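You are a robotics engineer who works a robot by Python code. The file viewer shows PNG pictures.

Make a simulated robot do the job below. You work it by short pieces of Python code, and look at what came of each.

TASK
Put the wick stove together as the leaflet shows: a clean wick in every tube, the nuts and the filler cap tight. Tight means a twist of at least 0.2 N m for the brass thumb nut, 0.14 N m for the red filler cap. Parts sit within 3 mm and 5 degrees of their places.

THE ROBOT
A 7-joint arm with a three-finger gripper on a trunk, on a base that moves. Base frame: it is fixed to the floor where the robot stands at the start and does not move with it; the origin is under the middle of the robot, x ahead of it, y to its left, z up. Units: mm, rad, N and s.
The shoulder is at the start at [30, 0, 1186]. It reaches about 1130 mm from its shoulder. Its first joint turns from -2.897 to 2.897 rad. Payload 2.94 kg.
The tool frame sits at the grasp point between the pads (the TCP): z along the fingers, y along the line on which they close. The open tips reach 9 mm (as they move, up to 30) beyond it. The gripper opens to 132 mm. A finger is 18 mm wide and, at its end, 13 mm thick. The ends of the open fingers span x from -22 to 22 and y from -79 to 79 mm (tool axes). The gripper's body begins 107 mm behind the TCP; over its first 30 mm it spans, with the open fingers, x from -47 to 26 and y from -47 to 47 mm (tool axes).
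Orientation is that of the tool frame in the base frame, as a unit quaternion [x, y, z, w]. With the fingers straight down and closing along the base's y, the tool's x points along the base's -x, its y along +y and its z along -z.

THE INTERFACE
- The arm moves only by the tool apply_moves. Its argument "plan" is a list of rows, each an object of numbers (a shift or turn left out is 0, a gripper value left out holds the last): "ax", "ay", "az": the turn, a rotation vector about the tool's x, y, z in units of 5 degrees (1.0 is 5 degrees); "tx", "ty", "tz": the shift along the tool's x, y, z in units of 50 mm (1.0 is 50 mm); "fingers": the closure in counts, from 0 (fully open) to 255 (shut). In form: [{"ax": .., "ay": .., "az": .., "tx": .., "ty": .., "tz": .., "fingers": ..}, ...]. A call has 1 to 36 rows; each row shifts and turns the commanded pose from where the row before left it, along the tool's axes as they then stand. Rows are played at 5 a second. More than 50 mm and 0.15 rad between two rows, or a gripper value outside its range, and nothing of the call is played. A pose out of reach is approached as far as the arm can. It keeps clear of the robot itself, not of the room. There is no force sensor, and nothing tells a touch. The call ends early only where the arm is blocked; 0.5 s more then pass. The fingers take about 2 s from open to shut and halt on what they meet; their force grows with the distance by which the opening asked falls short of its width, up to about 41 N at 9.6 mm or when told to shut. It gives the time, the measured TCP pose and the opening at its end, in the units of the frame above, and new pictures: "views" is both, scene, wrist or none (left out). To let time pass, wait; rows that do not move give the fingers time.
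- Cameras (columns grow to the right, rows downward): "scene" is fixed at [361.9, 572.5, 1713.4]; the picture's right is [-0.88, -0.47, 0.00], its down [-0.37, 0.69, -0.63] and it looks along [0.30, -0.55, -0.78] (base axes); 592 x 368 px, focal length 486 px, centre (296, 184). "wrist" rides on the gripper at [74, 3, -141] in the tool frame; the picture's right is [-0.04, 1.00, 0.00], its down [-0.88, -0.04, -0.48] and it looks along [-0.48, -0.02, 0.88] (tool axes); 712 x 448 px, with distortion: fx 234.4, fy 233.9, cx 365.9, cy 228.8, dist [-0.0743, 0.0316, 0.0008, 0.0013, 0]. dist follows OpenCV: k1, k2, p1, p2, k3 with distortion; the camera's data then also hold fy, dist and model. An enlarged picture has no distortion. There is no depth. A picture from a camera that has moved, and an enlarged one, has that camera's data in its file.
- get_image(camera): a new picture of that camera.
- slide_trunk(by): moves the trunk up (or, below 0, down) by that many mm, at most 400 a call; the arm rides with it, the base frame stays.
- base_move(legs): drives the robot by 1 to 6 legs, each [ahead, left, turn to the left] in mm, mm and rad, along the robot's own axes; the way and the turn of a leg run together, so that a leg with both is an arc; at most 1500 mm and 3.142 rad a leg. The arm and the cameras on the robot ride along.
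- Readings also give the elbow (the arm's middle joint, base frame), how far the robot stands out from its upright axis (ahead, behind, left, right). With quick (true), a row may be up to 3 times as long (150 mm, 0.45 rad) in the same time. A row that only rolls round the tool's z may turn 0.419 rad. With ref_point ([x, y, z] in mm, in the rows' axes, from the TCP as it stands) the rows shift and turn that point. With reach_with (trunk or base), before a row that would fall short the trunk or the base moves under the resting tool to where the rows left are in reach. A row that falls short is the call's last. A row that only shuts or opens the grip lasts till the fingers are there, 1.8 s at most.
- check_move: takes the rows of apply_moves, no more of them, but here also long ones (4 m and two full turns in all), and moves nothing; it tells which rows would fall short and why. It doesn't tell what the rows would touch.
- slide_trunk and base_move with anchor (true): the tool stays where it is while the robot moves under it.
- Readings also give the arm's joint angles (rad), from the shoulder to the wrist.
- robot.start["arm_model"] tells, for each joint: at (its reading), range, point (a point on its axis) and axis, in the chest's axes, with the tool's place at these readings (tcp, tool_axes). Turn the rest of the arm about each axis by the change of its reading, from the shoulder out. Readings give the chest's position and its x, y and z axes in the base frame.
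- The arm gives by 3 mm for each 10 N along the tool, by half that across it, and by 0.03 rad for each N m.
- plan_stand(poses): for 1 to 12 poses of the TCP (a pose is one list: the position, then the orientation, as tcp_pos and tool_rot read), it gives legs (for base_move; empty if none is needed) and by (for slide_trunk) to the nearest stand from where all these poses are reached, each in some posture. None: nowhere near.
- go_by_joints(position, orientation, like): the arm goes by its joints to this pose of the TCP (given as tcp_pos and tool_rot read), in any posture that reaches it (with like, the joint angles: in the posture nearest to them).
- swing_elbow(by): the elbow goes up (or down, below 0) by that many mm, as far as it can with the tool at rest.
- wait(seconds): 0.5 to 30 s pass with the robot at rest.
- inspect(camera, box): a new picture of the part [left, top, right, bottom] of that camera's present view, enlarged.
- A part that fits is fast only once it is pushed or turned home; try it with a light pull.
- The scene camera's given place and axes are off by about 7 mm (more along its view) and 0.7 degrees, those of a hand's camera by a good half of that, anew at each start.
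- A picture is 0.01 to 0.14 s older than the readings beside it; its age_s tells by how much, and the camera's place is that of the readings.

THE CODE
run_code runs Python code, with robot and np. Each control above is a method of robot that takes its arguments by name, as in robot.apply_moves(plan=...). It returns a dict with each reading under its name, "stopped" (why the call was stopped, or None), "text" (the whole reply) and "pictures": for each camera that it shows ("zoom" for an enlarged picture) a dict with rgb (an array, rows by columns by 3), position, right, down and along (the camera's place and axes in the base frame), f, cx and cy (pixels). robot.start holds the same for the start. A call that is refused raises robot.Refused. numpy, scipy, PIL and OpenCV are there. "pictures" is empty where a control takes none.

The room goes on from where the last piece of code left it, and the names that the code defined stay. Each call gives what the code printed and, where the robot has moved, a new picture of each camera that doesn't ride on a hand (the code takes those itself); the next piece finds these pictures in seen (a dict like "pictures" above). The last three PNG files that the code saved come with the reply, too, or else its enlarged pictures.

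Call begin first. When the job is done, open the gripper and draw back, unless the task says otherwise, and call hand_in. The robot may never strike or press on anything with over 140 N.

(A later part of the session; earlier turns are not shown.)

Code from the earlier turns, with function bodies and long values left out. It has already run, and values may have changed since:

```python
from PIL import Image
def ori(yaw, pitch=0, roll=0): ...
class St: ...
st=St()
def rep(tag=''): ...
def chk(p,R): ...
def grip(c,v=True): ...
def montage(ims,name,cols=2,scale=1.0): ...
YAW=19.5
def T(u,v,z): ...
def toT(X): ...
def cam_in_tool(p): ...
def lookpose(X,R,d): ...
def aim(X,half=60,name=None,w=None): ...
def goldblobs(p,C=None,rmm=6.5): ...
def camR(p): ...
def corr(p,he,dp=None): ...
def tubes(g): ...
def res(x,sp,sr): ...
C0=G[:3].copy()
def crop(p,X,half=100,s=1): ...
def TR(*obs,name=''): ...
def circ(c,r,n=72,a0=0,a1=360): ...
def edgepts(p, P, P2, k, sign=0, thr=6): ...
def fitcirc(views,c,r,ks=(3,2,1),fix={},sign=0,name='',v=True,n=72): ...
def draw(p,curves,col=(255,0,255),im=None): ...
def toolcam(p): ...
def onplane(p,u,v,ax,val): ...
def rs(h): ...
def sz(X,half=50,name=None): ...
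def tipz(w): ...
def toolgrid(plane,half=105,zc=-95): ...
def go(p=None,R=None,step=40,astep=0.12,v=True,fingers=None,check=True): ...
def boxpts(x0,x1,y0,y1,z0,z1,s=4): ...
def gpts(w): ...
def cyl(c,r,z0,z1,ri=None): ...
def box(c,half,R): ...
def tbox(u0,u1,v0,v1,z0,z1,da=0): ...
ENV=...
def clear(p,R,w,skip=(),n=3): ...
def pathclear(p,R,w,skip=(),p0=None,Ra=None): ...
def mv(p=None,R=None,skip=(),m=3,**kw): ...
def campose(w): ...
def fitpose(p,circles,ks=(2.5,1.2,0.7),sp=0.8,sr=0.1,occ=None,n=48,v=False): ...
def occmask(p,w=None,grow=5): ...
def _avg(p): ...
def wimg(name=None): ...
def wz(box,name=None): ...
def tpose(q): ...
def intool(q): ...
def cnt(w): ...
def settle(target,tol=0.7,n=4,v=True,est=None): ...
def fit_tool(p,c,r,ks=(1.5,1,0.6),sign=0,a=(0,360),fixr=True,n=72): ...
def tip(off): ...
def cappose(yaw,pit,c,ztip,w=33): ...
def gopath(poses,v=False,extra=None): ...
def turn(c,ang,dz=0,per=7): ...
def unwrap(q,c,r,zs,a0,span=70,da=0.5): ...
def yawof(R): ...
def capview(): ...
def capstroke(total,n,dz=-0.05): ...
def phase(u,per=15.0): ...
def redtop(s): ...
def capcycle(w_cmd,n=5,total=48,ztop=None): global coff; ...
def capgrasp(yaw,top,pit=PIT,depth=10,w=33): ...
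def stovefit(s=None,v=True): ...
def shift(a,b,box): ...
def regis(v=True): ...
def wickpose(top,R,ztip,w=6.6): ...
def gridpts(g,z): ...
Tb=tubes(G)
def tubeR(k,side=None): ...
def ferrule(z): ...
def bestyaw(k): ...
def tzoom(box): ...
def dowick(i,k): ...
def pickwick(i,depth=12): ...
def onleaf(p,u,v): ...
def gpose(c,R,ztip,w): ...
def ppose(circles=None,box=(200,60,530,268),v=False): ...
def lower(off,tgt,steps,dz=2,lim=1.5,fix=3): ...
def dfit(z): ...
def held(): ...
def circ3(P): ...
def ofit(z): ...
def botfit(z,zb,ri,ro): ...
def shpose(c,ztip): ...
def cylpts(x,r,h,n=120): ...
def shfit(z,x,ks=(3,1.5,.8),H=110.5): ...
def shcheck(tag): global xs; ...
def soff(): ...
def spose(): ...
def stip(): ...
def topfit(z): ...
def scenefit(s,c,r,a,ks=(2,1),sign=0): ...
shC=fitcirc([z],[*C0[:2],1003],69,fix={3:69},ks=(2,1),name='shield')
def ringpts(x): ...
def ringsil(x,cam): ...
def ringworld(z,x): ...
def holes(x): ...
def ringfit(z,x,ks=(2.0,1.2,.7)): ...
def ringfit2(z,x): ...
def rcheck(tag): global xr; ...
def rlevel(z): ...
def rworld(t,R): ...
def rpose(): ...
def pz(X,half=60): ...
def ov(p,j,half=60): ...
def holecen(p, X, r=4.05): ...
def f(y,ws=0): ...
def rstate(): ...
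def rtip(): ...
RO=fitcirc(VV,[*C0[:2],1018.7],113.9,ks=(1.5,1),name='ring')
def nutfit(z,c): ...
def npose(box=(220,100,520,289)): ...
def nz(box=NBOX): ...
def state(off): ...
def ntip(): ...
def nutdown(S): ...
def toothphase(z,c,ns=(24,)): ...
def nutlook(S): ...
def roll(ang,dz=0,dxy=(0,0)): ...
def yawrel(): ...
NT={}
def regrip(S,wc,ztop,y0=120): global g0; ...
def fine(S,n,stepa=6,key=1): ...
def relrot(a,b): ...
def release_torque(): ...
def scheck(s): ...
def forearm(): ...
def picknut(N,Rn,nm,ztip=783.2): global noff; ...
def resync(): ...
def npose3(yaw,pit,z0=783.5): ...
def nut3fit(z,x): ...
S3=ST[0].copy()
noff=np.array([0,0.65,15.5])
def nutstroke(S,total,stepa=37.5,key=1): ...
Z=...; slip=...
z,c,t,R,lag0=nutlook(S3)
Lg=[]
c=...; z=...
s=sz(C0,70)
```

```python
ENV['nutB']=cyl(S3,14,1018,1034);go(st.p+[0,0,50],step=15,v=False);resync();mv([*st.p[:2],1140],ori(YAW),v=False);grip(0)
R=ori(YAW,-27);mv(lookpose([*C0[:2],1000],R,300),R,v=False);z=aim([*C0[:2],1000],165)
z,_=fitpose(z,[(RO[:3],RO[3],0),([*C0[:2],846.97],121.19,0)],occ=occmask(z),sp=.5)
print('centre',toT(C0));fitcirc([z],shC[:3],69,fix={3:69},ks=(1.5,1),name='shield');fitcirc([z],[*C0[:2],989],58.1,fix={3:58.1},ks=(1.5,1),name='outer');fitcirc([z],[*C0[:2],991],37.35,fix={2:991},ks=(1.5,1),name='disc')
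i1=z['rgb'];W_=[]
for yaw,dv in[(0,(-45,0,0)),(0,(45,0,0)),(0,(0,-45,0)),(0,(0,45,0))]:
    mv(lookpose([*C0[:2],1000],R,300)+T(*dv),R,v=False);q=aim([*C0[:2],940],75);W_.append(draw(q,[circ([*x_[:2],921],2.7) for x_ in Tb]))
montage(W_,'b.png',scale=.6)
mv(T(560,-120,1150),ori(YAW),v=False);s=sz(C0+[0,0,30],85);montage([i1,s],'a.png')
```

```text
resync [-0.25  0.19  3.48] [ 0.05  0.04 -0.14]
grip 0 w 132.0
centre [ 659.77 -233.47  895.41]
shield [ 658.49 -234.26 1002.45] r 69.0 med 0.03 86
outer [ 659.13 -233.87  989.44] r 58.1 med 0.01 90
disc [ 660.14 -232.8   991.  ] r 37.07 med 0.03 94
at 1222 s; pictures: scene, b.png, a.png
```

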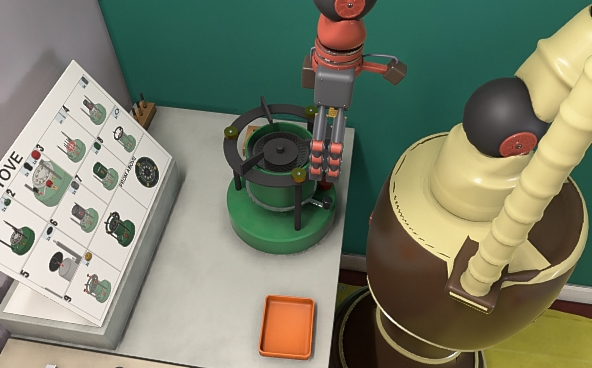

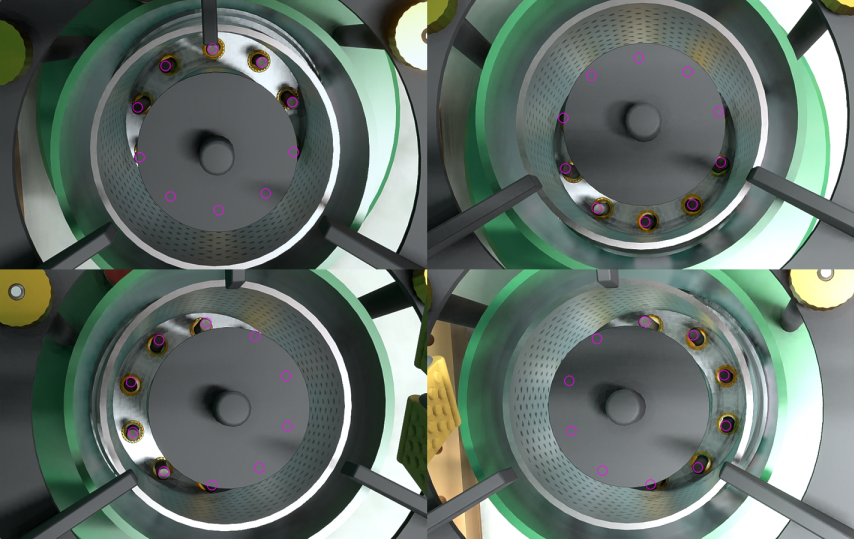

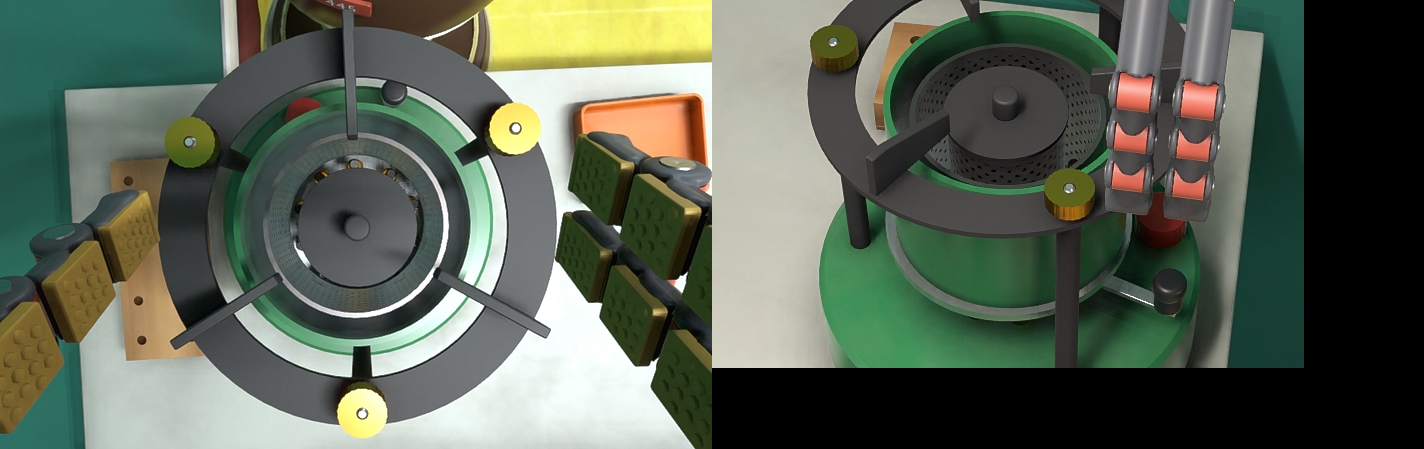

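```python
mv(T(600,60,1270),ori(YAW));st.last=robot.wait(seconds=2);print(st.last['gripper_width']);s=sz(C0+[0,0,60],95,'a.png')
```

```text
t 1224.3 p [ 546.1  258.1 1267.9] err [ 0.54  1.26 -2.1 ] rot err [ 0.36 -0.05 -0.05] w 132.0 q [-1.   -0.28  0.33  1.83  0.    1.26  0.66]
132.0
at 1226 s; pictures: scene, a.png
```

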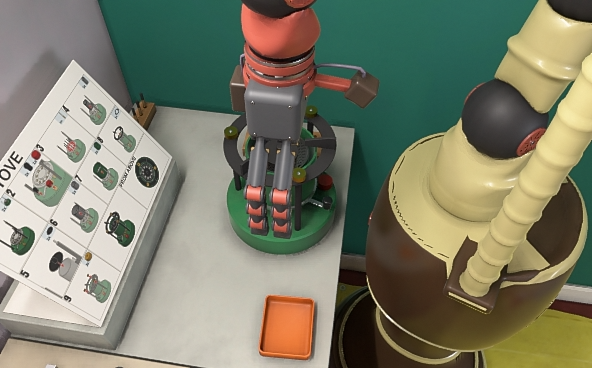

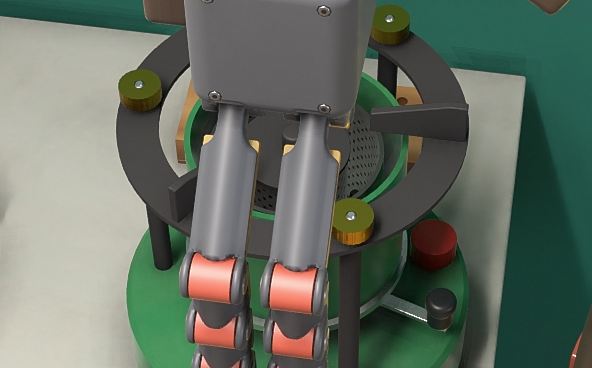

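Request:
hand_in()

```text
Handed in.
```

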